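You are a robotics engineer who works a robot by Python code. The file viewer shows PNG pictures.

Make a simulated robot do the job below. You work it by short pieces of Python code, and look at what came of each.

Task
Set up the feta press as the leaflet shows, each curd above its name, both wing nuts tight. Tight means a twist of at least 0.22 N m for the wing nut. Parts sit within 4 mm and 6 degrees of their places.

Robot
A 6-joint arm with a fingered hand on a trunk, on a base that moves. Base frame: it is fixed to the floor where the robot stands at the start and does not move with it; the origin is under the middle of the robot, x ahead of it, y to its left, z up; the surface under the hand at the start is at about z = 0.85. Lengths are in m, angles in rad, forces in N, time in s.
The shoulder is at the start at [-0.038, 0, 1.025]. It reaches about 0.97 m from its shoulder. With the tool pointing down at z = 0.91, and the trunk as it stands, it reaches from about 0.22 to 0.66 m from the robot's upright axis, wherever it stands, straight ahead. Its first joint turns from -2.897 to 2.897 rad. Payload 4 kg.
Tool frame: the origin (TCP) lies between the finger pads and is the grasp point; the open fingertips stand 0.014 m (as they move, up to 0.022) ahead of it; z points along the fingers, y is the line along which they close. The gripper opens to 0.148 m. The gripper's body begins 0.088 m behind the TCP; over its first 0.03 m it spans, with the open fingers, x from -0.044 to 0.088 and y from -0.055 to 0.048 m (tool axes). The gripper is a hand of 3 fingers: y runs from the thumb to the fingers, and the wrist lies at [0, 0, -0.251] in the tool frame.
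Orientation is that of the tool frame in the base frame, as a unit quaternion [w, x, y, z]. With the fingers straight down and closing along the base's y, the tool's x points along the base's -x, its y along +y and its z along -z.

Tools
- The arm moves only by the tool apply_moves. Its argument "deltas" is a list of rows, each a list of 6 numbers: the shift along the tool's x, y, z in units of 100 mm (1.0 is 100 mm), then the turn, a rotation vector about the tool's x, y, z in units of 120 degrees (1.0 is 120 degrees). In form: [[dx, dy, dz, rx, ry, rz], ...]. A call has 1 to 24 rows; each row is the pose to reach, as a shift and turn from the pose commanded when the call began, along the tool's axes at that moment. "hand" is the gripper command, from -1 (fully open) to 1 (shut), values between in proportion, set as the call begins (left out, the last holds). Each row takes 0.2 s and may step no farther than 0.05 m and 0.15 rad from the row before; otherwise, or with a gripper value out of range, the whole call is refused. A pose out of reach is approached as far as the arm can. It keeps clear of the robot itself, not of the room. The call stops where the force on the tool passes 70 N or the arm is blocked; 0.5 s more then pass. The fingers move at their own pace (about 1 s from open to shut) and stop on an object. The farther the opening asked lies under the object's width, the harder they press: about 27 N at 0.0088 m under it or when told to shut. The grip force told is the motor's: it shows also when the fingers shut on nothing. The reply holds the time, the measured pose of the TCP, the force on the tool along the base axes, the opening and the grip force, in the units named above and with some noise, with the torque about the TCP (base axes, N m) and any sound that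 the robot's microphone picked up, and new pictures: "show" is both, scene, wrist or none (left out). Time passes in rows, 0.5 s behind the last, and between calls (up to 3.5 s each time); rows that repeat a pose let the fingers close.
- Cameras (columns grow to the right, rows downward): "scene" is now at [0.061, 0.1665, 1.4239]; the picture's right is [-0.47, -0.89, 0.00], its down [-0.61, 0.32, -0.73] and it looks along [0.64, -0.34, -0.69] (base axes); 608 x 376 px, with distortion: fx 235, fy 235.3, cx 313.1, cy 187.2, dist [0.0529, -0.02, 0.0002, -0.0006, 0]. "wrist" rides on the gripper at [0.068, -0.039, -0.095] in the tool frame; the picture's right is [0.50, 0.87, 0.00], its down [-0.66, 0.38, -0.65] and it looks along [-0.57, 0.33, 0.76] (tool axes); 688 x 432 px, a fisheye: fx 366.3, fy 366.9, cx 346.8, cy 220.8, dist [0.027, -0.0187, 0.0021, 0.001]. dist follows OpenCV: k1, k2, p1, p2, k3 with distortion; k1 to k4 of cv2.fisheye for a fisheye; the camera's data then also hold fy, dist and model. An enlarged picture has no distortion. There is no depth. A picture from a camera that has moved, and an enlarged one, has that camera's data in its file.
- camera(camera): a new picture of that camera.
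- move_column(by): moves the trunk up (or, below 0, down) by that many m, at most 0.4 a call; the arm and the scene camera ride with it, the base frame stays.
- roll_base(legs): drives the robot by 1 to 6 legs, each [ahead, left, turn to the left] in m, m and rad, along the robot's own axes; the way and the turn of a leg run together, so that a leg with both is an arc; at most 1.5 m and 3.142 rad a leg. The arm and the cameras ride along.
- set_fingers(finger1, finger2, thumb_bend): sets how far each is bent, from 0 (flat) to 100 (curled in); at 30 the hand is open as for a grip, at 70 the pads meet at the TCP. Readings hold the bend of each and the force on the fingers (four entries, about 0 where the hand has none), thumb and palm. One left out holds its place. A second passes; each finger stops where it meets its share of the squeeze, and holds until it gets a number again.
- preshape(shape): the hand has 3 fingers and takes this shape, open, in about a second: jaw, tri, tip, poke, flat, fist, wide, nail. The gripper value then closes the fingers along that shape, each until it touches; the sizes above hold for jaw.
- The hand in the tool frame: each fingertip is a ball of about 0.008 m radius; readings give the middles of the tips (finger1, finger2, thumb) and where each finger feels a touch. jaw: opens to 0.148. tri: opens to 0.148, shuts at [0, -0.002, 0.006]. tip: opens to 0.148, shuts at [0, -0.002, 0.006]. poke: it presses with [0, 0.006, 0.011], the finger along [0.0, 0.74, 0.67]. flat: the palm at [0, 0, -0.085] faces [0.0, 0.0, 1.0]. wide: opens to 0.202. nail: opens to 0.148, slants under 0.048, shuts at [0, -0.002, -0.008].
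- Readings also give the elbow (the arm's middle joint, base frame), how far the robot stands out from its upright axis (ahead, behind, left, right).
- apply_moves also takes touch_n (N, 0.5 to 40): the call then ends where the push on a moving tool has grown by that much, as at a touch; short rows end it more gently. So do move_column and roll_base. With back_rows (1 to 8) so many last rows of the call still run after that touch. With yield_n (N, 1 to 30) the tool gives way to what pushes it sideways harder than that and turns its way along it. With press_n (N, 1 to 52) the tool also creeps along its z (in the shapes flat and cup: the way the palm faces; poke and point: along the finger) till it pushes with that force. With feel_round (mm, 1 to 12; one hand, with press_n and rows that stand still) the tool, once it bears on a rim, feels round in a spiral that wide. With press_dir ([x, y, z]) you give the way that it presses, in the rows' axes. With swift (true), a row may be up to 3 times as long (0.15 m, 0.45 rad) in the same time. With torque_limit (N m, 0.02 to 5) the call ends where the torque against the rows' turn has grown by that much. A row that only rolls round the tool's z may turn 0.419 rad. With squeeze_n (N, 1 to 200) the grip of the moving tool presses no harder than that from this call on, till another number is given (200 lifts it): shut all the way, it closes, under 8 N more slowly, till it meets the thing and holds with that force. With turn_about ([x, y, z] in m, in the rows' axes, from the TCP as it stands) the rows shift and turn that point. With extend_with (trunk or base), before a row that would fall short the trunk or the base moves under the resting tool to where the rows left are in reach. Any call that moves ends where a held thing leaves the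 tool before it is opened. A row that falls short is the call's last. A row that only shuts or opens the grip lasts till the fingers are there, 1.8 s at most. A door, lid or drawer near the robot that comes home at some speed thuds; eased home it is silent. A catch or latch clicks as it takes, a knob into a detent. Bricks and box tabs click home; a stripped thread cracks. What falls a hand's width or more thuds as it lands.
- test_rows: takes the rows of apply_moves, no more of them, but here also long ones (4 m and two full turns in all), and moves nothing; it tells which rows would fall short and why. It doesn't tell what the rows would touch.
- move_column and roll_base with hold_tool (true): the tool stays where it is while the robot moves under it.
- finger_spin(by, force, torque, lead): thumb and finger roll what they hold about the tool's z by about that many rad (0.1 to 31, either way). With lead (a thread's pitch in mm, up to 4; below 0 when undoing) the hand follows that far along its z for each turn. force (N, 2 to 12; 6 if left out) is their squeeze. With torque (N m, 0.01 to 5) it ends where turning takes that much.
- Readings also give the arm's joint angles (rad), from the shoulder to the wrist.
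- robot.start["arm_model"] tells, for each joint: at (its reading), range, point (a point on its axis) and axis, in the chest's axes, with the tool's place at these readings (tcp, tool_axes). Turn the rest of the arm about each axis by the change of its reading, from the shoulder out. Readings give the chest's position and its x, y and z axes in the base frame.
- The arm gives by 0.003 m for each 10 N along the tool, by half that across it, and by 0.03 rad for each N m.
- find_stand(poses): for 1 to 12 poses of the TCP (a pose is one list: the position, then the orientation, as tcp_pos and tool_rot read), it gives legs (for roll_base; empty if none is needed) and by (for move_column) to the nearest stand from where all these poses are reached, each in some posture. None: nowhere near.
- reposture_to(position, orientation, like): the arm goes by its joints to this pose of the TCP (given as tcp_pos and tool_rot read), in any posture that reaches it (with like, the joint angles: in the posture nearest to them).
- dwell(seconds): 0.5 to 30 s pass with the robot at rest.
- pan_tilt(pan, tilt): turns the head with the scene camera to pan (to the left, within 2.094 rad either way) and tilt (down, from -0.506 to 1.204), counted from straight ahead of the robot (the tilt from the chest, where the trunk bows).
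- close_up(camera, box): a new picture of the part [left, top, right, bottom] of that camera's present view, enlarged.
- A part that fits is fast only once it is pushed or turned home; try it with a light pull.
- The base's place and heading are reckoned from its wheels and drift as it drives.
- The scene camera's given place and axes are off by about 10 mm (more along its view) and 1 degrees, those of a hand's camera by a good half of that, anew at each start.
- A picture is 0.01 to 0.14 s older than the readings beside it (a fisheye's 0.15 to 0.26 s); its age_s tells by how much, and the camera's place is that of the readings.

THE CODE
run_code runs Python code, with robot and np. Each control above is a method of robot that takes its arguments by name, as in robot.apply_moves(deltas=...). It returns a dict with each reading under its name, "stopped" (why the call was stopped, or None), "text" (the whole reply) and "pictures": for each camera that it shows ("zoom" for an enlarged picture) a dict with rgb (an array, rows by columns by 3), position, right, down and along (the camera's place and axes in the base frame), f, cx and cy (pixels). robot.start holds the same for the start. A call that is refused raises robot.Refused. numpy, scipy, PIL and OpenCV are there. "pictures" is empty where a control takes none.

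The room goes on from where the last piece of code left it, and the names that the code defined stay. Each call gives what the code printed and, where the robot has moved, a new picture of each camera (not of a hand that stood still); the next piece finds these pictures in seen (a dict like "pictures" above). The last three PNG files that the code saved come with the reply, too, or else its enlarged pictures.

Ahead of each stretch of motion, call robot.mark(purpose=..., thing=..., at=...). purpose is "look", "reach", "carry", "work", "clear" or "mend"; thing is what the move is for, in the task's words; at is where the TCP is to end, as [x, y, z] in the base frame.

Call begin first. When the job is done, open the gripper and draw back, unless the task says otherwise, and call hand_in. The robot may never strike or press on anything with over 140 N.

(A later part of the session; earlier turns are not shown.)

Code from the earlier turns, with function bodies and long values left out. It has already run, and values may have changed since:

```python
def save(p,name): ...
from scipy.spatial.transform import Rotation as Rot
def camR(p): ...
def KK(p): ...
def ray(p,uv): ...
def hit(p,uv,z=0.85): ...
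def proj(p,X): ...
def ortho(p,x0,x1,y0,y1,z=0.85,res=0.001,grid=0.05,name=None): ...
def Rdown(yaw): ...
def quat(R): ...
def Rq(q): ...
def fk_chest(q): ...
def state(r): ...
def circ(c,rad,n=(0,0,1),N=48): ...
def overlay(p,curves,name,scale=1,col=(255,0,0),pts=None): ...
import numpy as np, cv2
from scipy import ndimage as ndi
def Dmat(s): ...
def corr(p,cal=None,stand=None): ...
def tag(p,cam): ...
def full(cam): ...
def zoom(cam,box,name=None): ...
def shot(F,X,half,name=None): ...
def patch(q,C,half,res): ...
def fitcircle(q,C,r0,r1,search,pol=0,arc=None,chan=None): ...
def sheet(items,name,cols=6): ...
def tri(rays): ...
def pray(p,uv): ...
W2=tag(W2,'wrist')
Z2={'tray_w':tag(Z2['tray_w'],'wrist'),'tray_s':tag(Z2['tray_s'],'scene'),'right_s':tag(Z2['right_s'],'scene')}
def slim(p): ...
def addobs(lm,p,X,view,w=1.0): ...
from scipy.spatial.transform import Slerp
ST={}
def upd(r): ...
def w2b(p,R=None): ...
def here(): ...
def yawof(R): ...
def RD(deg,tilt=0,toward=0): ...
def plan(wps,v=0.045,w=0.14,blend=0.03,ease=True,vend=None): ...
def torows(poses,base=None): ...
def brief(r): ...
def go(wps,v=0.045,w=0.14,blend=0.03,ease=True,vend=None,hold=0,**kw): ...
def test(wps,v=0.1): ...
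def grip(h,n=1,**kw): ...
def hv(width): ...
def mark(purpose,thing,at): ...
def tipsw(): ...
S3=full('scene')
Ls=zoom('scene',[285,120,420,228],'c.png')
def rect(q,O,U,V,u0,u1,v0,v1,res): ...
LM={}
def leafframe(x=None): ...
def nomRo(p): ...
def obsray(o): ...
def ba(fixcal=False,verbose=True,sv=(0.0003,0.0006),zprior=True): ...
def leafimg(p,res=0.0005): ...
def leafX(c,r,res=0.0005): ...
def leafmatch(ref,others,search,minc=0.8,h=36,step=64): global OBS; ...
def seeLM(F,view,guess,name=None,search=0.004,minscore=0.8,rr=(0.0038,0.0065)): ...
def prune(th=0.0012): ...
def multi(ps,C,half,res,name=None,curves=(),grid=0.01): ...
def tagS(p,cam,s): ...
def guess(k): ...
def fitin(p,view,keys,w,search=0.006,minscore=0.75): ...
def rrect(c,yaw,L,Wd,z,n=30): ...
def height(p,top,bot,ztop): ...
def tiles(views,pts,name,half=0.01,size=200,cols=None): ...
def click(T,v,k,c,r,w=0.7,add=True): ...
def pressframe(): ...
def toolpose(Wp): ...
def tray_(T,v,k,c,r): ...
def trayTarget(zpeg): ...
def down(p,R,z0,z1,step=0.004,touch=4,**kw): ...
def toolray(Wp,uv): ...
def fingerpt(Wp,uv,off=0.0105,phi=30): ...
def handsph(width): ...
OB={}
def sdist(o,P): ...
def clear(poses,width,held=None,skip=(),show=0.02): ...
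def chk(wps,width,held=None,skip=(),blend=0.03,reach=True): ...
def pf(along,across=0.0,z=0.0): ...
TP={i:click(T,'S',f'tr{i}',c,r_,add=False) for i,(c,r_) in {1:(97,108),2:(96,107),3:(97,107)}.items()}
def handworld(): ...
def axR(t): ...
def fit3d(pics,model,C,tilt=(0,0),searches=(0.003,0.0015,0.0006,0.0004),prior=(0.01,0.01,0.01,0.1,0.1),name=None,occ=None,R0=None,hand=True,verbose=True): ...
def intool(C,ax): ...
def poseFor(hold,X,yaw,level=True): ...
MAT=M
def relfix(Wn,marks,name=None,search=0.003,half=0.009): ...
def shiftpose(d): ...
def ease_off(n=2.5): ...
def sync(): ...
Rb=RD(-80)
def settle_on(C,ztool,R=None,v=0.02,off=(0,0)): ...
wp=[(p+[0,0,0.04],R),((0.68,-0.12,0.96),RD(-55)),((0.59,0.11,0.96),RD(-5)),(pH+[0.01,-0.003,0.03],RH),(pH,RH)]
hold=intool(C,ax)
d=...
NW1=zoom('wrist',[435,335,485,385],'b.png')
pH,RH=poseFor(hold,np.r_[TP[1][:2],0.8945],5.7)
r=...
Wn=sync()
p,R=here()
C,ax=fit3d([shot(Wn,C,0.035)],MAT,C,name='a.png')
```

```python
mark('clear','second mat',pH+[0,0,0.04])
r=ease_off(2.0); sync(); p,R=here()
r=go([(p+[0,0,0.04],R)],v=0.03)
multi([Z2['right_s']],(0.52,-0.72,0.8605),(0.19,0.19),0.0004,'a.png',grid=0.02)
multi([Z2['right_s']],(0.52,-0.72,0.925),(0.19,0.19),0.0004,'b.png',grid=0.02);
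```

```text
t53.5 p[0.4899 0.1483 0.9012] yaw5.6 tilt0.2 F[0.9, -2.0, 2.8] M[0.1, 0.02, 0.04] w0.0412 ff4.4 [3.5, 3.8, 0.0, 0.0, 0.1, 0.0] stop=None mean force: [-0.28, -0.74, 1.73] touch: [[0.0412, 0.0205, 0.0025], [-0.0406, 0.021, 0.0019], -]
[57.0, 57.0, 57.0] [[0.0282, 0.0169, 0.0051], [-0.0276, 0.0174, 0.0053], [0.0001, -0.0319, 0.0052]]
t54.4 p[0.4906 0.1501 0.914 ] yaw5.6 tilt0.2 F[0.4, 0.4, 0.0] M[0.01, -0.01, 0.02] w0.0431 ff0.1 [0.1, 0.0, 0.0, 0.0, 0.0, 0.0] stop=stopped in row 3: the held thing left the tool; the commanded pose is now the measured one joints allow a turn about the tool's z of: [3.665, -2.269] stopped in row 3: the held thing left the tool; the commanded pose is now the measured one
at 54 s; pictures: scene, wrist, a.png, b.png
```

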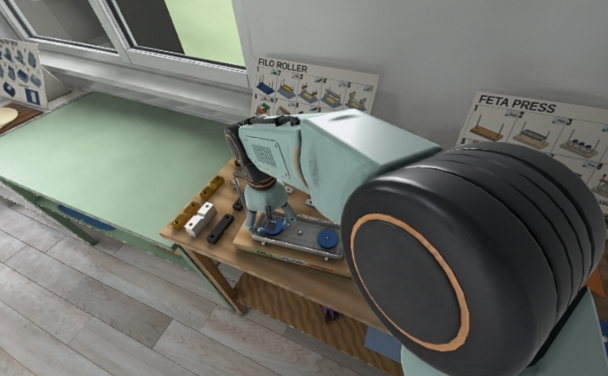

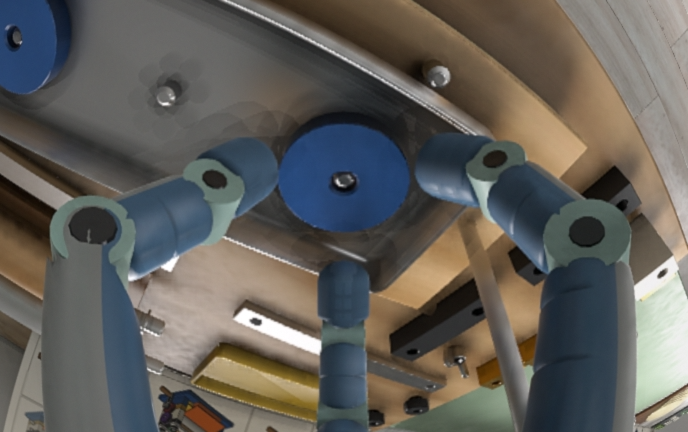

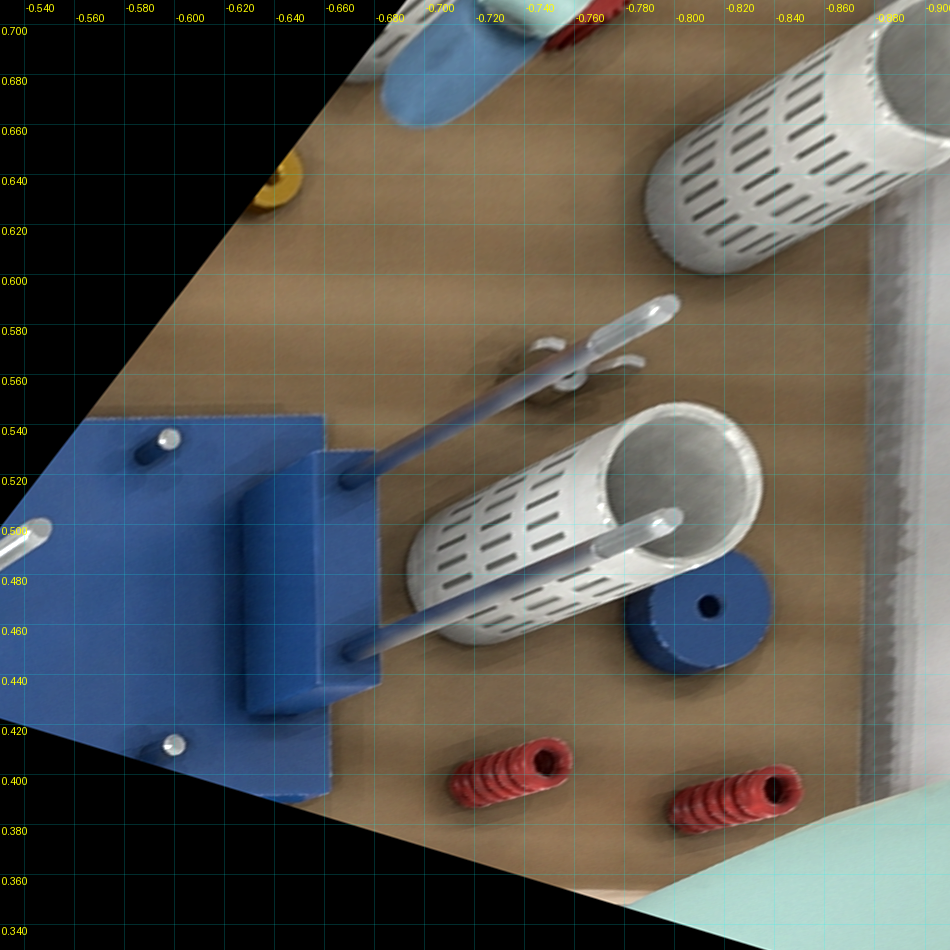

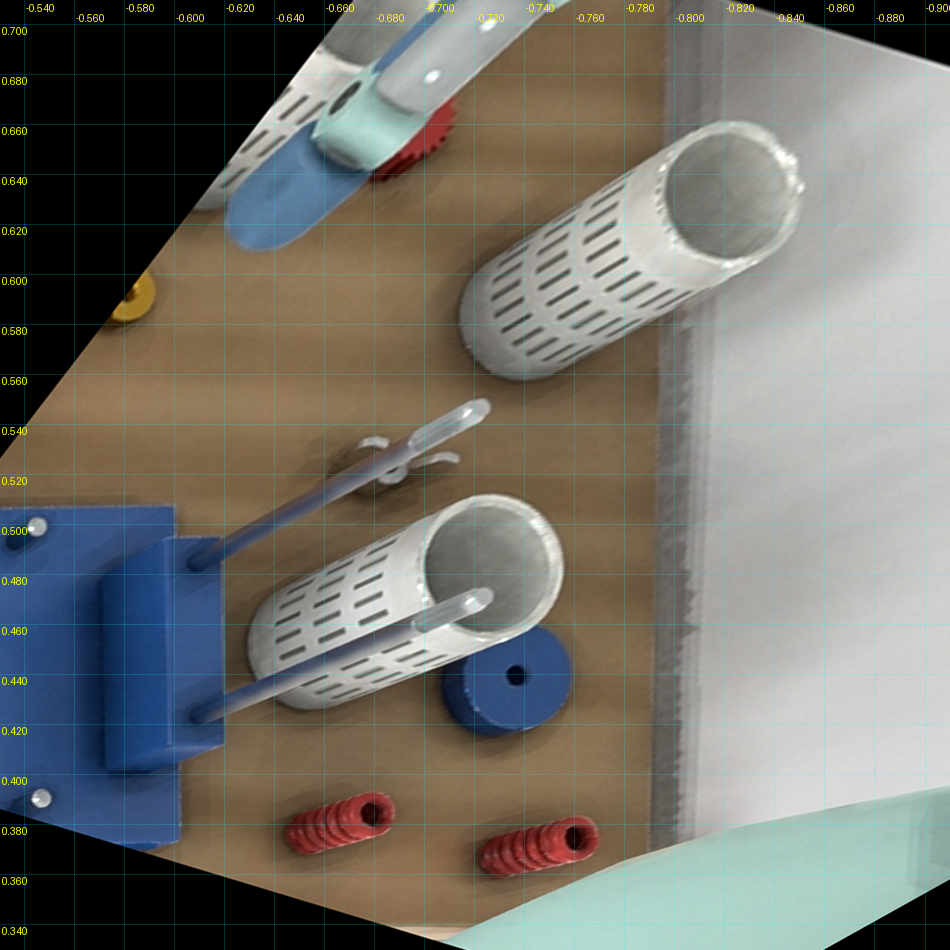

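```python
print('paprika',tri([pray(Ls,(587,191)),pray(W2,(20,158))]))
print('plain',hit(corr(Ls),(538,160),0.91),'dill',hit(corr(Ls),(503,180),0.91),'mould1',hit(corr(Ls),(565,271),0.921))
multi([Ls,S3,W2],(0.80,-0.77,0.91),(0.17,0.14),0.0006,'a.png',grid=0.02)
multi([Ls,S3,W2],(0.80,-0.77,0.855),(0.17,0.14),0.0006,'b.png',grid=0.02)
for p_,y_ in [((0.70,-0.68,0.915),-90),((0.636,-0.83,0.915),-150),((0.84,-0.83,0.90),-150),((0.9,-0.8,0.9),-150),((0.95,-0.207,0.866),-90)]:
    for t in (0,15):
        r=robot.find_stand(poses=[list(p_)+quat(RD(y_,t,-20))]); print(p_,t,r['text'].replace('\n',' '))
```

```text
paprika (array([ 0.82119855, -0.79604005,  0.91624458]), [0.006454022156056641, 0.006454022156056795])
plain [ 0.91238931 -0.79931466  0.91      ] dill [ 0.88643021 -0.73244221  0.91      ] mould1 [ 0.71310756 -0.67944596  0.921     ]
(0.7, -0.68, 0.915) 0 legs: [[0.075, -0.15, 0.0]] by: 0.0
(0.7, -0.68, 0.915) 15 legs: [[0.075, -0.075, 0.0]] by: 0.0
(0.636, -0.83, 0.915) 0 legs: [[0.075, -0.15, 0.0]] by: 0.1
(0.636, -0.83, 0.915) 15 legs: [[0.075, -0.075, 0.0]] by: 0.1
(0.84, -0.83, 0.9) 0 legs: [[0.075, -0.3, 0.0]] by: 0.1
(0.84, -0.83, 0.9) 15 legs: [[0.075, -0.3, 0.0]] by: 0.1
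(0.9, -0.8, 0.9) 0 legs: None by: None
(0.9, -0.8, 0.9) 15 legs: [[0.075, -0.3, 0.0]] by: 0.1
(0.95, -0.207, 0.866) 0 legs: None by: None
(0.95, -0.207, 0.866) 15 legs: [[0.075, 0.15, 0.0]] by: 0.1
at 54 s; pictures: scene, wrist, a.png, b.png
```

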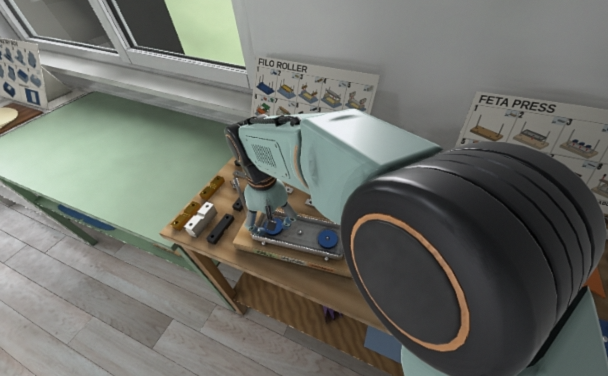

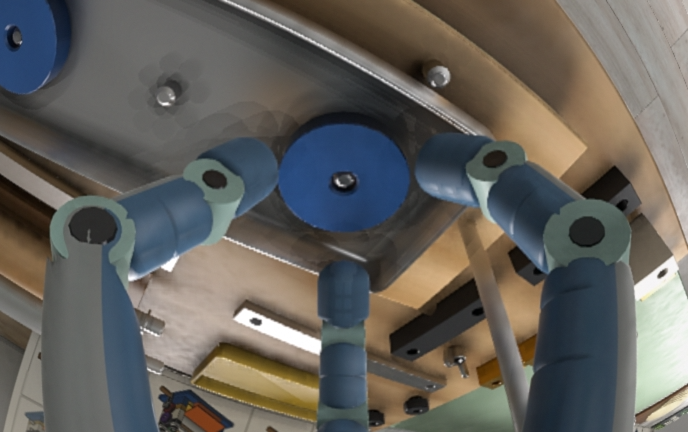

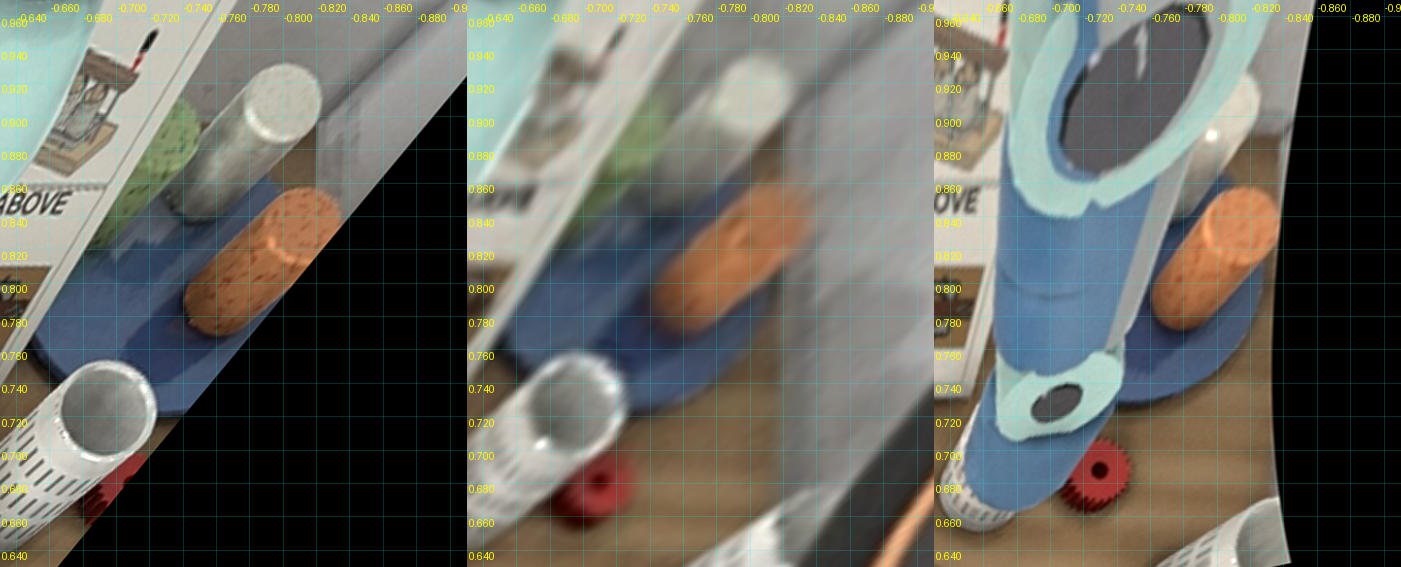

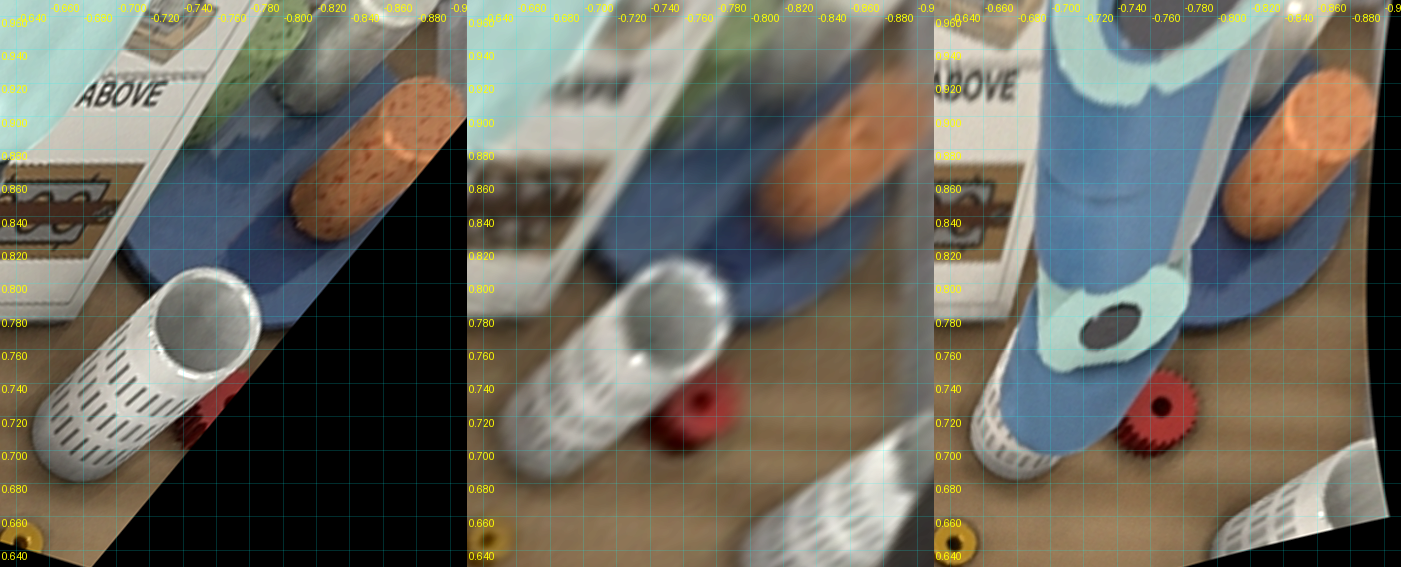

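```python
OB['sidewall']=('wall',(0,1,0),-0.888)
OB.update(m3=('cyl',0.4845,-0.731,0.029,0.85,0.922),m2=('cyl',0.636,-0.8285,0.029,0.85,0.922),m1=('cyl',0.713,-0.680,0.029,0.85,0.922),
 sp1=('cyl',0.399,-0.731,0.012,0.85,0.878),sp2=('cyl',0.389,-0.82,0.012,0.85,0.878),wn2=('cyl',0.565,-0.755,0.022,0.85,0.872),
 redgear=('cyl',0.72,-0.757,0.023,0.85,0.866),
 cP=('cyl',0.85,-0.82,0.023,0.85,0.906),cW=('cyl',0.922,-0.807,0.023,0.85,0.906),cD=('cyl',0.895,-0.74,0.023,0.85,0.906))
for i,(x,y) in enumerate(((0.508,-0.445),(0.44,-0.445),(0.508,-0.645),(0.44,-0.645))): OB[f'fpost{i}']=('cyl',x,y,0.008,0.85,0.985)
Cm=np.array([0.4676,-0.814,0.8605]); Rc=RD(-30); sync(); p,R=here()
wp=[(p+[0,-0.005,0.05],R),((0.49,0.10,1.09),RD(2)),((0.485,-0.2,1.095),RD(-10)),((0.47,-0.66,1.04),RD(-26)),((Cm[0],Cm[1]+0.005,1.0),Rc),((Cm[0],Cm[1]+0.003,0.97),Rc)]
chk(wp+[((Cm[0],Cm[1],0.866),Rc)],[0.047,0.064])
```

```text
clear mm (of 153): {'trayB': (9.5, 0), 'trayF': (9.6, 0), 'sidewall': (9.7, 152), 'm3': (14.9, 151), 'postL': (16.0, 0), 'trayL': (16.4, 0)}
every row is in reach
at 54 s; pictures: scene, wrist
```

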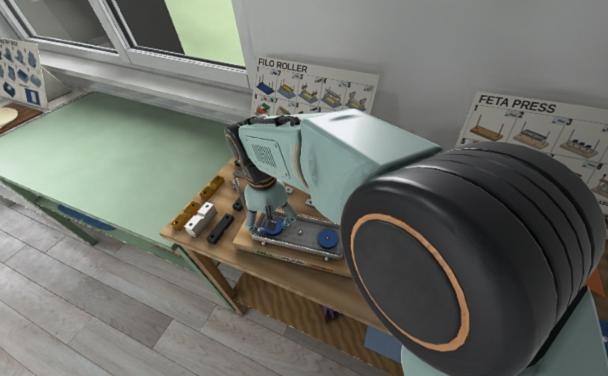

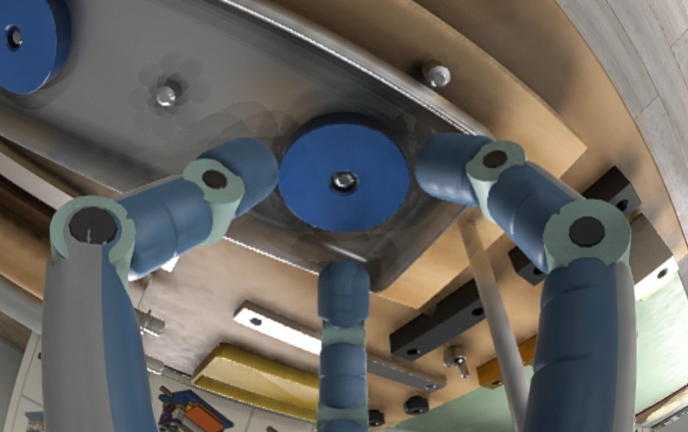

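```python
mark('reach','third mat',(Cm[0],Cm[1],0.866))
wp=wp[:4]+[((Cm[0],-0.775,1.01),Rc)]
r=go(wp,v=0.048,hand=hv(0.064),hold=2)
Wn=sync(); WR1=Wn
multi([Wn],(0.65,-0.77,0.8505),(0.35,0.16),0.0007,'a.png',grid=0.02);
```

```text
t60.7 p[ 0.466  -0.7767  1.0091] yaw-30.0 tilt0.2 F[-0.9, 1.3, 0.0] M[0.02, -0.02, 0.0] w0.063 ff0.1 [0.0, 0.0, 0.0, 0.0, 0.0, 0.1] stop=None mean force: [0.04, -0.31, -0.06] joints allow a turn about the tool's z of: [5.061, -0.873]
at 61 s; pictures: scene, wrist, a.png
```

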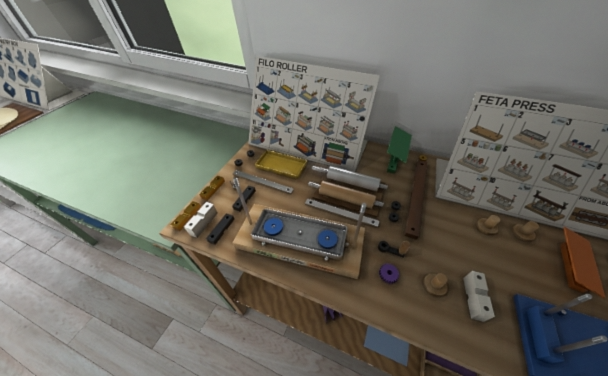

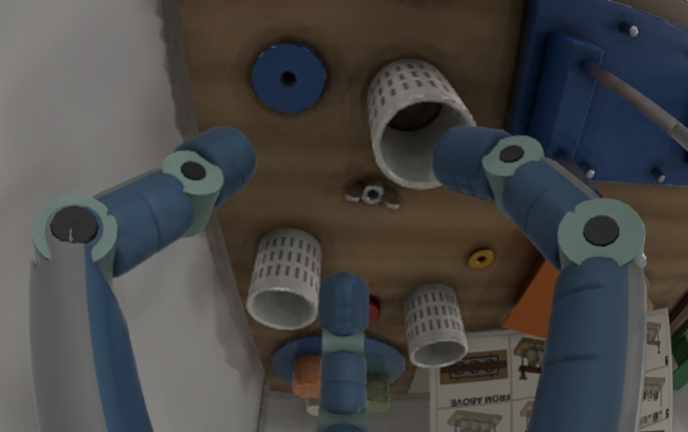

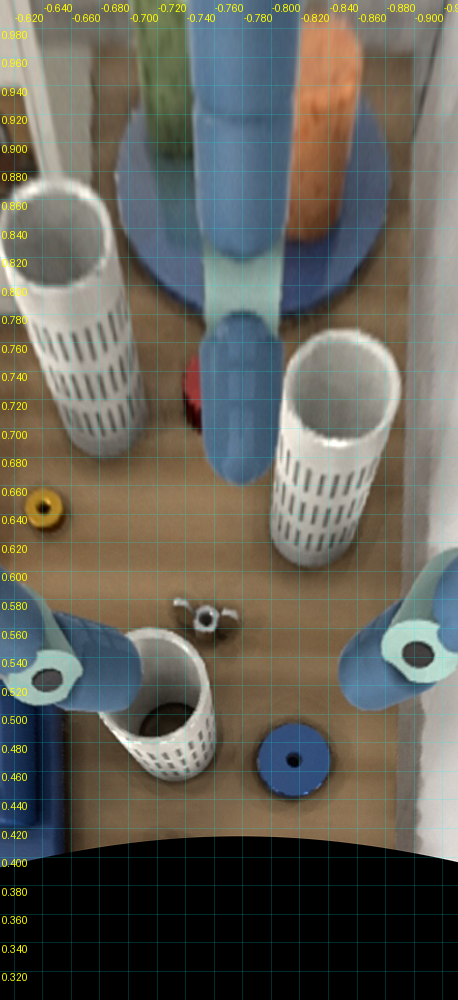

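```python
d=relfix(Wn,{'wash2':(LM['wash2'],'hole')},None,0.004)
ZM3=shot(Wn,(0.4845,-0.731,0.89),0.06,'a.png'); ZM2=shot(Wn,(0.636,-0.8285,0.885),0.055); ZM1=shot(Wn,(0.713,-0.68,0.885),0.055); NW2=shot(Wn,(0.565,-0.755,0.86),0.03,'b.png')
ZPL=zoom('wrist',[260,320,420,430])
Cm,ax=fit3d([shot(Wn,Cm,0.04),Z2['right_s']],MAT,Cm,prior=(0.01,0.01,0.01,0.005,0.005))
S=full('scene')
MATS={}
for i in (1,3):
    MATS[i],ax=fit3d([shot(S,np.r_[TP[i][:2],0.8935],0.035)],MAT[:4],np.r_[TP[i][:2],0.8935],prior=(0.01,0.01,1e-5,1e-4,1e-4),hand=False); print(i,((MATS[i]-TP[i])*1e3).round(1))
T=tiles({'S':(S,1)},{'tr1':TP[1],'tr2':TP[2],'tr3':TP[3],'pFL':LM['pFL'],'pFR':LM['pFR'],'postL':pf(0.139,0,1.053),'postR':pf(-0.139,0,1.053)},'c.png')
```

```text
relfix mm [-4.   -1.17 -0.12] ['wash2 [-4.1 -1.2  0. ] s0.91 ']
fit [ 0.4661 -0.8138  0.861 ] tilt deg [ 0. -0.] n 497 med mm 0.25 {('w', 0): (54, 0.01), ('w', 1): (48, -0.22), ('w', 2): (73, -0.11), ('w', 3): (34, -0.0), ('w', 4): (35, -0.06), ('s', 0): (46, -0.01), ('s', 1): (47, 0.22), ('s', 2): (83, -0.83), ('s', 3): (39, -0.73), ('s', 4): (38, -0.06)}
fit [0.4898 0.1489 0.8935] tilt deg [0. 0.] n 223 med mm 0.1 {('s', 0): (46, 0.24), ('s', 1): (47, -0.06), ('s', 2): (89, -0.04), ('s', 3): (41, -0.21)}
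1 [0.1 0.2 1.3]
fit [0.5041 0.0051 0.8935] tilt deg [0. 0.] n 224 med mm 0.1 {('s', 0): (45, 0.22), ('s', 1): (47, -0.07), ('s', 2): (91, -0.05), ('s', 3): (41, -0.09)}
3 [-0.  -0.3  1.3]
at 61 s; pictures: a.png, b.png, c.png
```

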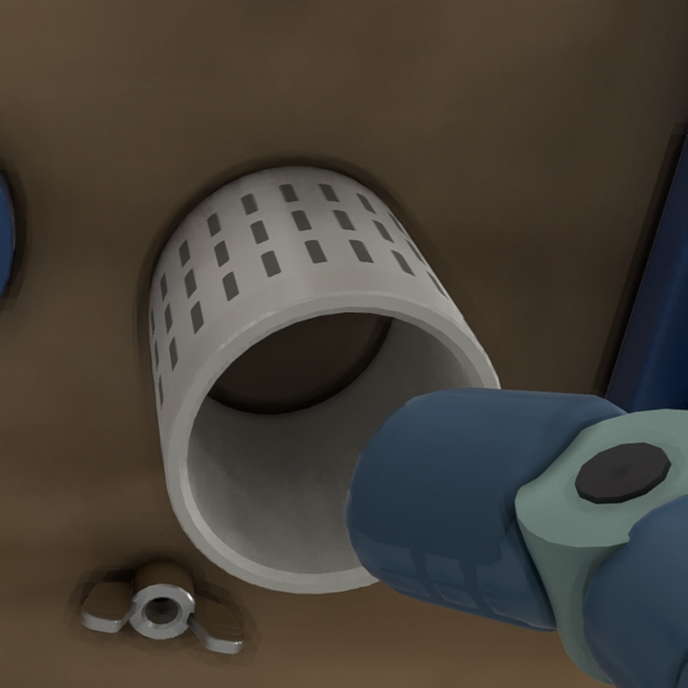

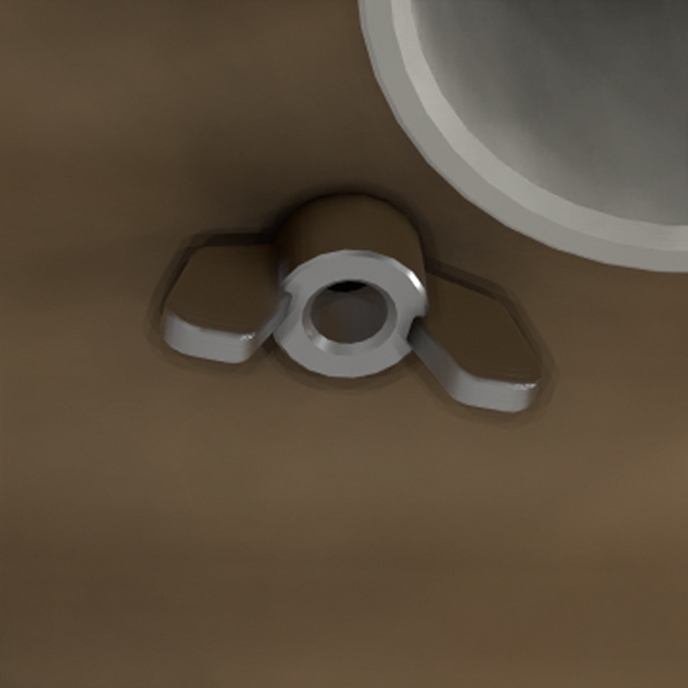

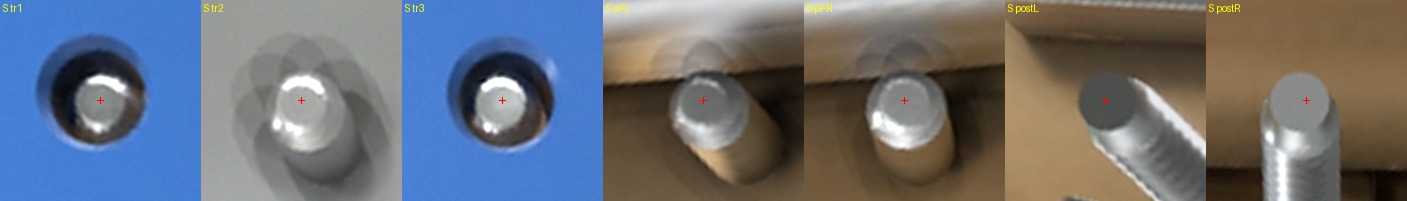

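```python
wp=[((Cm[0],Cm[1]+0.002,0.96),Rc),((Cm[0],Cm[1]+0.001,0.888),Rc)]
chk(wp,0.064,blend=0.02)
r=go(wp,v=0.035,blend=0.02,hold=2)
Wn=sync(); C,ax=fit3d([shot(Wn,Cm,0.04)],MAT,Cm,name='a.png',prior=(0.01,0.01,0.01,0.005,0.005),searches=(0.005,0.003,0.0015,0.0006,0.0004)); print(intool(C,ax))
```

```text
clear mm (of 17): {'sidewall': (10.8, 16), 'm3': (16.0, 16)}
every row is in reach
t62.4 p[ 0.4698 -0.8151  0.8896] yaw-30.0 tilt0.3 F[0.1, 0.6, -0.1] M[0.01, 0.02, 0.01] w0.063 ff0.1 [0.1, 0.1, 0.0, 0.1, 0.0, 0.0] stop=None mean force: [0.18, 0.02, -0.25] joints allow a turn about the tool's z of: [5.061, -0.873]
fit [ 0.4669 -0.814   0.8588] tilt deg [0. 0.] n 232 med mm 0.07 {('w', 0): (46, 0.11), ('w', 1): (48, -0.06), ('w', 2): (71, 0.01), ('w', 3): (33, -0.02), ('w', 4): (34, 0.01)}
(array([-0.0000356 , -0.00183889,  0.03048422]), array([-0.00131606,  0.00519125, -0.99998566]))
at 62 s; pictures: scene, wrist, a.png
```

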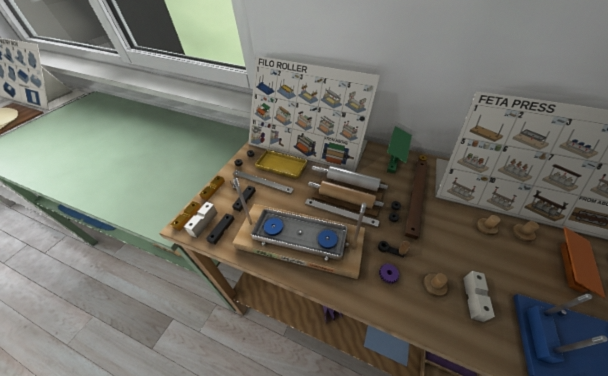

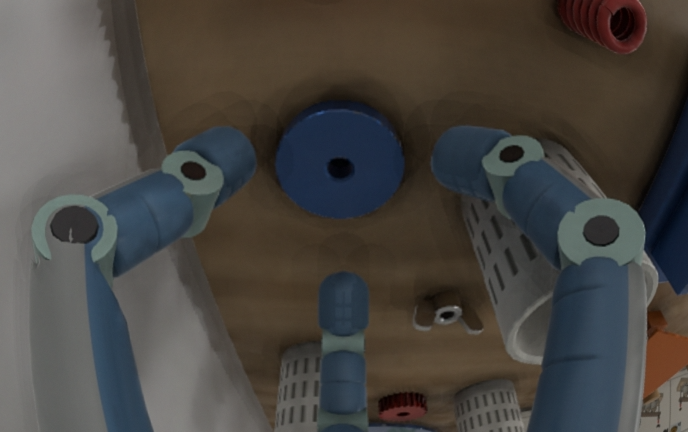

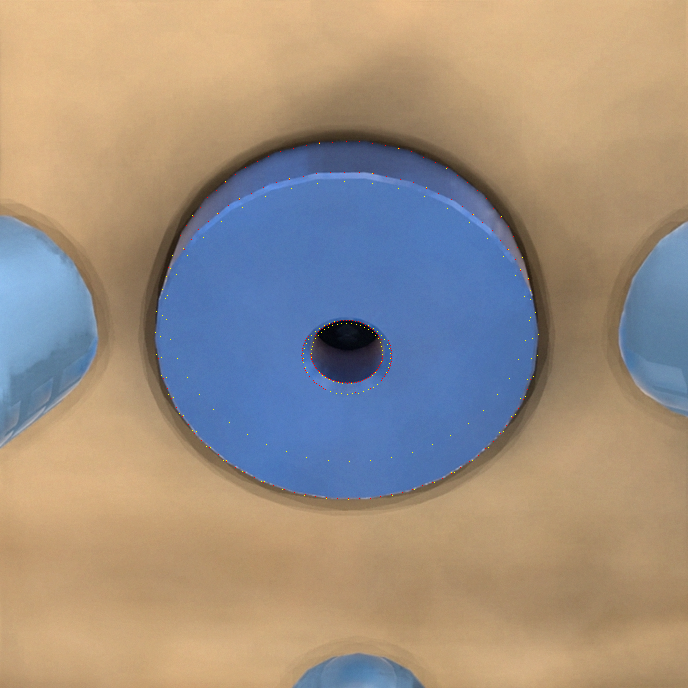

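```python
ZSP=zoom('wrist',[545,0,660,70],'b.png')
r=settle_on(C,0.0062,Rc)
r=grip(1.0,squeeze_n=10); print(ST['tips'].tolist())
Wn=sync(); p,R=here(); C=p+R@[0.0,0.0,0.006]
C,ax=fit3d([shot(Wn,C,0.035)],MAT,C,name='a.png',searches=(0.005,0.003,0.0015,0.0006,0.0004)); hold=intool(C,ax); print(hold)
pH,RH=poseFor(hold,np.r_[TP[2][:2],0.912],-54.3)
wp=[(p+[0,0.002,0.10],R),((0.47,-0.74,1.04),RD(-32)),((0.485,-0.2,1.095),RD(-50)),(np.r_[pH[:2]-[0,0.01],1.095],RH),(pH+[0,0,0.06],RH),(pH,RH)]
chk(wp,0.047,held=[[0.0,0.0,0.005,0.022]],skip=('trayF','trayB'))
```

```text
t63.6 p[ 0.469  -0.8147  0.8652] yaw-29.7 tilt0.4 F[0.6, -1.0, -0.4] M[-0.05, 0.03, 0.03] w0.063 ff0.0 [0.0, 0.0, 0.1, 0.1, 0.0, 0.1] stop=None joints allow a turn about the tool's z of: [5.061, -0.873]
t64.9 p[ 0.4686 -0.8151  0.8647] yaw-29.9 tilt0.2 F[-0.2, -0.1, 0.6] M[0.01, 0.01, 0.0] w0.0435 ff10.0 [9.6, 8.8, 0.1, 0.0, 8.9, 0.0] stop=None mean force: [-0.09, -0.06, 0.32] touch: [[0.0208, 0.0118, 0.0062], [-0.0219, 0.0123, 0.0058], [-0.0001, -0.0249, 0.0065]] joints allow a turn about the tool's z of: [5.061, -0.873]
[[0.0252, 0.0145, 0.0056], [-0.0264, 0.014, 0.0066], [0.0005, -0.0306, 0.0063]]
fit [ 0.468  -0.8152  0.8601] tilt deg [ 0.4 -0.4] n 226 med mm 0.06 {('w', 0): (41, 0.14), ('w', 1): (48, -0.04), ('w', 2): (86, 0.04), ('w', 3): (23, -0.06), ('w', 4): (28, -0.01)}
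(array([-0.0009719 , -0.00005227,  0.00643159]), array([-0.01119732, -0.00520264, -0.99992377]))
clear mm (of 148): {'base': (10.9, 147), 'sidewall': (11.6, 0), 'm3': (16.0, 0), 'postR': (16.7, 110)}
every row is in reach
at 65 s; pictures: scene, wrist, b.png, a.png
```

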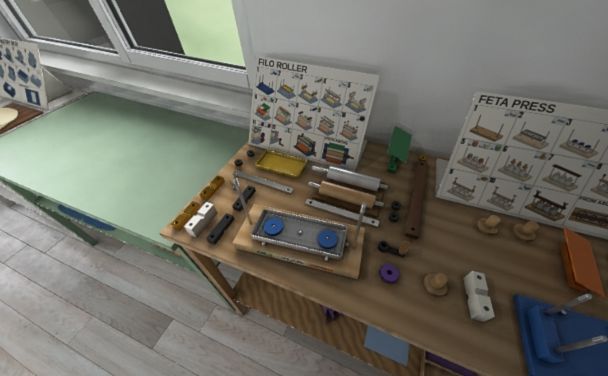

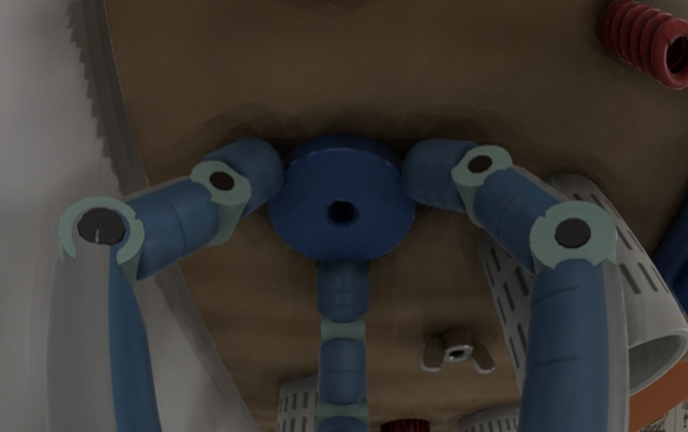

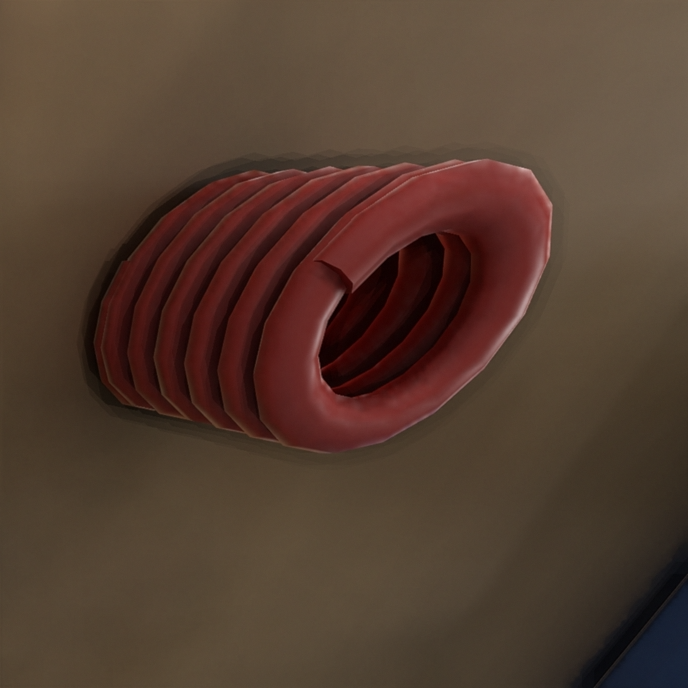

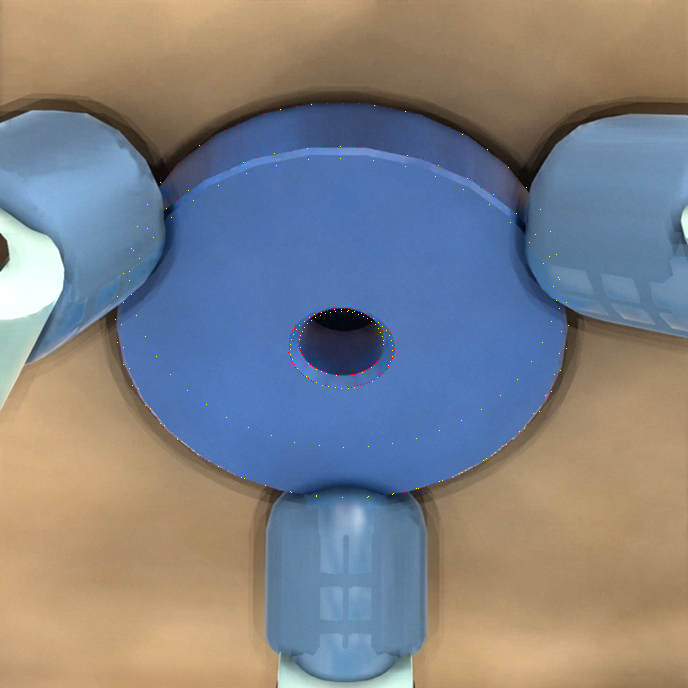

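```python
lib6=r'''
def planv(wps,vmax=0.08,wmax=0.22,acc=0.018,blend=0.04,lat=0.018):
    P=plan(wps,0.002,0.002*wmax/vmax,blend,False); p0,R0=here()
    pts=np.array([p0]+[p for p,_ in P]); rots=Rot.from_matrix([R0]+[R for _,R in P])
    dl=np.linalg.norm(np.diff(pts,axis=0),axis=1); da=(rots[1:]*rots[:-1].inv()).magnitude()
    ds=np.maximum(dl,da*vmax/wmax)+1e-9; s=np.r_[0,np.cumsum(ds)]
    T=np.diff(pts,axis=0)/ds[:,None]; kap=np.r_[0,np.linalg.norm(np.diff(T,axis=0),axis=1)/ds[1:],0]; kap=ndi.uniform_filter1d(kap,7)
    v=np.minimum(vmax,np.sqrt(lat/np.maximum(kap,1e-6))); v[0]=0.006; v[-1]=0.003
    for i in range(1,len(v)): v[i]=min(v[i],np.sqrt(v[i-1]**2+2*acc*ds[i-1]))
    for i in range(len(v)-2,-1,-1): v[i]=min(v[i],np.sqrt(v[i+1]**2+2*acc*0.75*ds[i]))
    t=np.r_[0,np.cumsum(ds/((v[1:]+v[:-1])/2))]; n=int(np.ceil(t[-1])); ss=np.clip(np.interp(np.arange(1,n+1)/n*t[-1],t,s),0,s[-1])
    return list(zip(np.array([np.interp(ss,s,pts[:,j]) for j in range(3)]).T,Slerp(s,rots)(ss).as_matrix()))
def fly(wps,hold=2,vmax=0.08,wmax=0.22,acc=0.018,blend=0.04,**kw):
    for k in (1,1.1,1.2,1.3):
        poses=planv(wps,vmax*k,wmax*k,acc*k*k,blend,0.018*k*k)
        if len(poses)+hold<=24: break
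    poses+=[poses[-1]]*hold
    allp=[here()]+poses
    sw=any(np.linalg.norm(b[0]-a[0])>0.049 or Rot.from_matrix(b[1]@a[1].T).magnitude()>0.147 for a,b in zip(allp[:-1],allp[1:]))
    if sw: kw['swift']=True
    nch=(len(poses)+23)//24; per=(len(poses)+nch-1)//nch; base=None
    for i in range(0,len(poses),per):
        ch=poses[i:i+per]; r=upd(robot.apply_moves(deltas=torows(ch,base),**kw)); base=ch[-1]; kw.pop('hand',None)
        if r['stopped']: break
    print('rows',len(poses),'k',k,end=' '); brief(r); return r
'''
exec(lib6)
wp=[(p+[0,0.002,0.11],R),((0.47,-0.72,1.06),RD(-32)),((0.485,-0.2,1.105),RD(-50)),(np.r_[pH[:2]-[0,0.005],1.105],RH),(pH+[0,0,0.06],RH),(pH,RH)]
chk(wp,0.047,held=[[0.0,0.0,0.005,0.022]],skip=('trayF','trayB'),blend=0.04)
mark('carry','third mat',TP[2]+[0,0,0.01])
r=fly(wp)
Wn=sync(); p,R=here(); C=p+R@hold[0]
C,ax=fit3d([shot(Wn,C,0.035)],MAT,C); hold=intool(C,ax); print(hold)
d=relfix(Wn,{'tr1':(TP[1],'peg'),'pFL':(LM['pFL'],'peg'),'pFR':(LM['pFR'],'peg'),'s1b':(LM['s1b'],'hole'),'s1a':(LM['s1a'],'hole'),'s2a':(LM['s2a'],'hole')},'a.png',search=0.004)
print((C-d-TP[2]).round(4))
```

```text
clear mm (of 150): {'base': (10.9, 149), 'sidewall': (11.6, 0), 'm3': (16.0, 0)}
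every row is in reach
rows 24 k 1.1 t69.8 p[0.4977 0.0768 0.918 ] yaw-54.1 tilt0.9 F[1.0, -0.7, 0.1] M[-0.01, 0.01, -0.04] w0.0439 ff10.0 [9.0, 9.6, 0.0, 0.0, 8.2, 0.1] stop=None mean force: [0.01, 0.08, -0.37] touch: [[0.0202, 0.0137, 0.0065], [-0.0219, 0.0127, 0.0055], [-0.0003, -0.0237, 0.0048]] joints allow a turn about the tool's z of: [2.618, -3.316]
fit [0.497  0.0762 0.9116] tilt deg [0.6 0.1] n 229 med mm 0.05 {('w', 0): (41, 0.09), ('w', 1): (48, -0.02), ('w', 2): (90, 0.03), ('w', 3): (23, -0.07), ('w', 4): (27, -0.01)}
(array([-0.00159699,  0.00099028,  0.00577808]), array([-0.01977717,  0.00859898, -0.99976743]))
relfix mm [-1.19 -0.15 -0.18] ['tr1 [-1.1 -0.2 -0. ] s0.83 ', 'pFR [-1.4 -0.6  0. ] s0.86 ', 's1b [-2.2  0.3  0. ] s0.97 ', 's1a [-2.4  2.   0. ] s0.81 ', 's2a [ 3.8 -3.8  0. ] s0.13 NO']
[ 0.0013 -0.0008  0.0196]
at 70 s; pictures: scene, wrist, a.png
```

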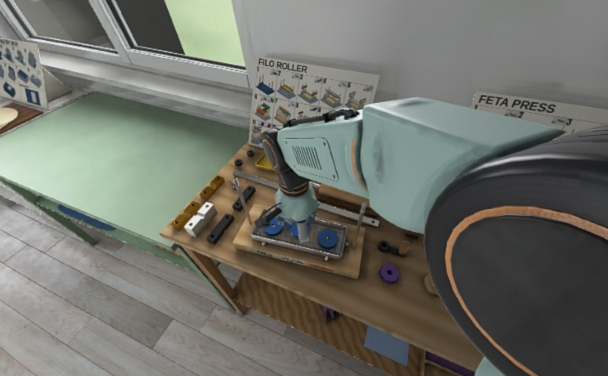

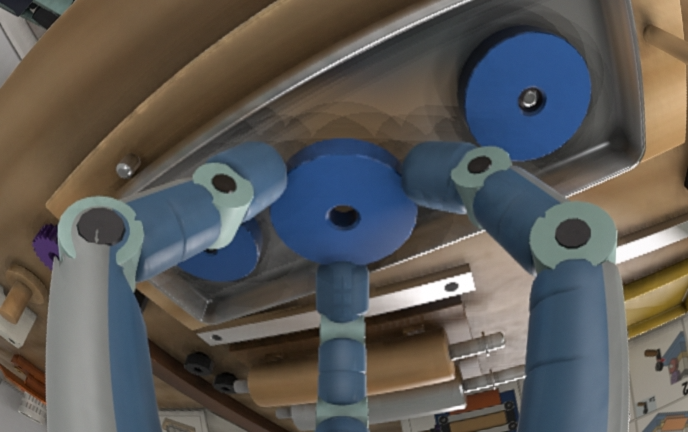

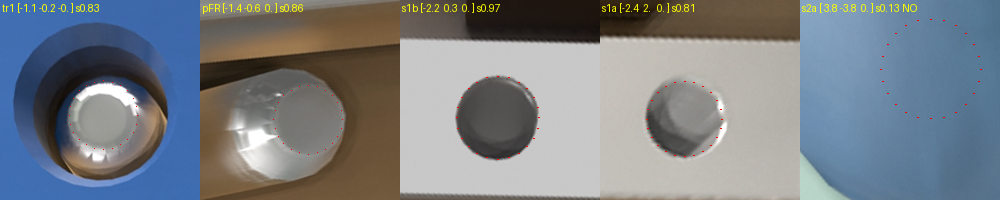

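```python
shiftpose(d)
pH,RH=poseFor(hold,np.r_[TP[2][:2],0.8975],-54.3)
r=down(pH,RH,0.9145,pH[2],0.004,2.5)
if not r['stopped']:
    mark('clear','third mat',pH+[0,0,0.04])
    r=ease_off(2.0)
Wn=sync(); p,R=here(); C=p+R@hold[0]-[0,0,0.003]
C,ax=fit3d([shot(Wn,C,0.035)],MAT,C,name='a.png'); print(intool(C,ax))
```

```text
t71.0 p[0.4946 0.0773 0.9012] yaw-54.1 tilt1.0 F[0.4, -0.3, -0.6] M[-0.02, -0.05, 0.02] w0.0435 ff10.3 [9.1, 9.7, 0.0, 0.0, 8.0, 0.1] stop=None touch: [[0.0197, 0.0131, 0.0059], [-0.0224, 0.0123, 0.0062], [0.0003, -0.0238, 0.005]] joints allow a turn about the tool's z of: [2.618, -3.316]
t71.9 p[0.4945 0.0772 0.9015] yaw-54.1 tilt1.0 F[-0.4, -0.6, -0.9] M[0.0, 0.0, -0.06] w0.044 ff0.0 [0.0, 0.1, 0.0, 0.0, 0.0, 0.0] stop=None mean force: [0.04, 0.01, -0.08]
[56.0, 55.0, 56.0] [[0.0287, 0.0166, 0.0062], [-0.0294, 0.0172, 0.0061], [-0.0004, -0.0336, 0.0059]]
fit [0.4971 0.0772 0.8919] tilt deg [0.1 0.1] n 259 med mm 0.06 {('w', 0): (52, 0.13), ('w', 1): (48, -0.03), ('w', 2): (93, 0.02), ('w', 3): (32, -0.04), ('w', 4): (34, -0.0)}
(array([-0.00157866,  0.00168852,  0.00996989]), array([-0.01402191,  0.01041954, -0.9998474 ]))
at 72 s; pictures: scene, wrist, a.png
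```

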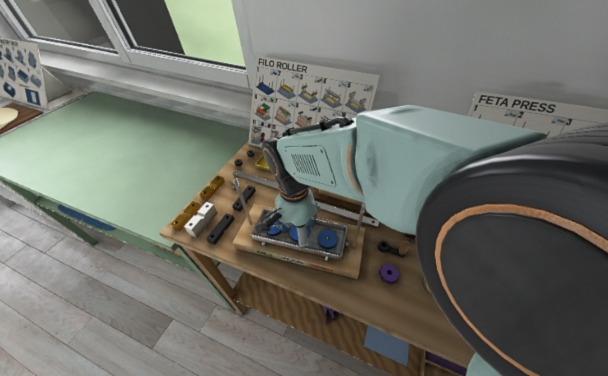

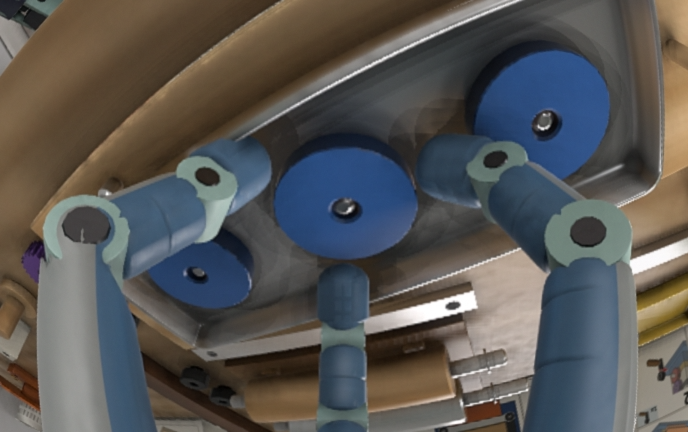

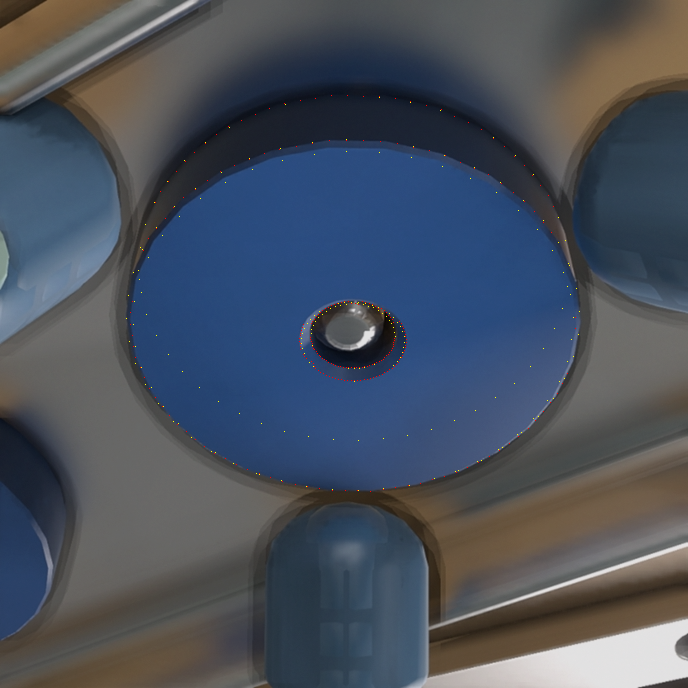

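```python
multi([ZM3],(0.482,-0.731,0.921),(0.045,0.045),0.00015,'a.png',grid=0.005)
multi([ZM3],(0.482,-0.731,0.8505),(0.045,0.045),0.00015,'b.png',grid=0.005)
f=fitcircle(corr(Z2['right_s']),np.array([0.4855,-0.731,0.921]),0.027,0.031,0.004,pol=0); print(f['X'],f['r'])
for nm,p_,X in (('m3',ZM3,(0.482,-0.731)),('m2',ZM2,(0.632,-0.8285)),('m1',ZM1,(0.709,-0.68))):
    q=corr(p_); o=q['position']; az=np.degrees(np.arctan2(X[1]-o[1],X[0]-o[0]))
    f=fitcircle(q,np.r_[X,0.921],0.027,0.031,0.005,pol=-1,arc=(az-100,az+40)); g=fitcircle(q,np.r_[X,0.8505],0.027,0.031,0.005,pol=-1,arc=(az+100,az+260)); print(nm,f['X'].round(4),round(f['r'],4),g['X'].round(4),round(g['r'],4),o)
```

```text
[ 0.48568442 -0.7321097   0.921     ] 0.028298115020941397
m3 [ 0.4827 -0.7317  0.921 ] 0.0286 [ 0.4841 -0.7308  0.8505] 0.0292 [ 0.38928172 -0.77419338  1.09357997]
m2 [ 0.6312 -0.8268  0.921 ] 0.0291 [ 0.6342 -0.8277  0.8505] 0.0288 [ 0.38928172 -0.77419338  1.09357997]
m1 [ 0.707  -0.6831  0.921 ] 0.0296 [ 0.7111 -0.6822  0.8505] 0.0284 [ 0.38928172 -0.77419338  1.09357997]
at 72 s; pictures: a.png, b.png
```

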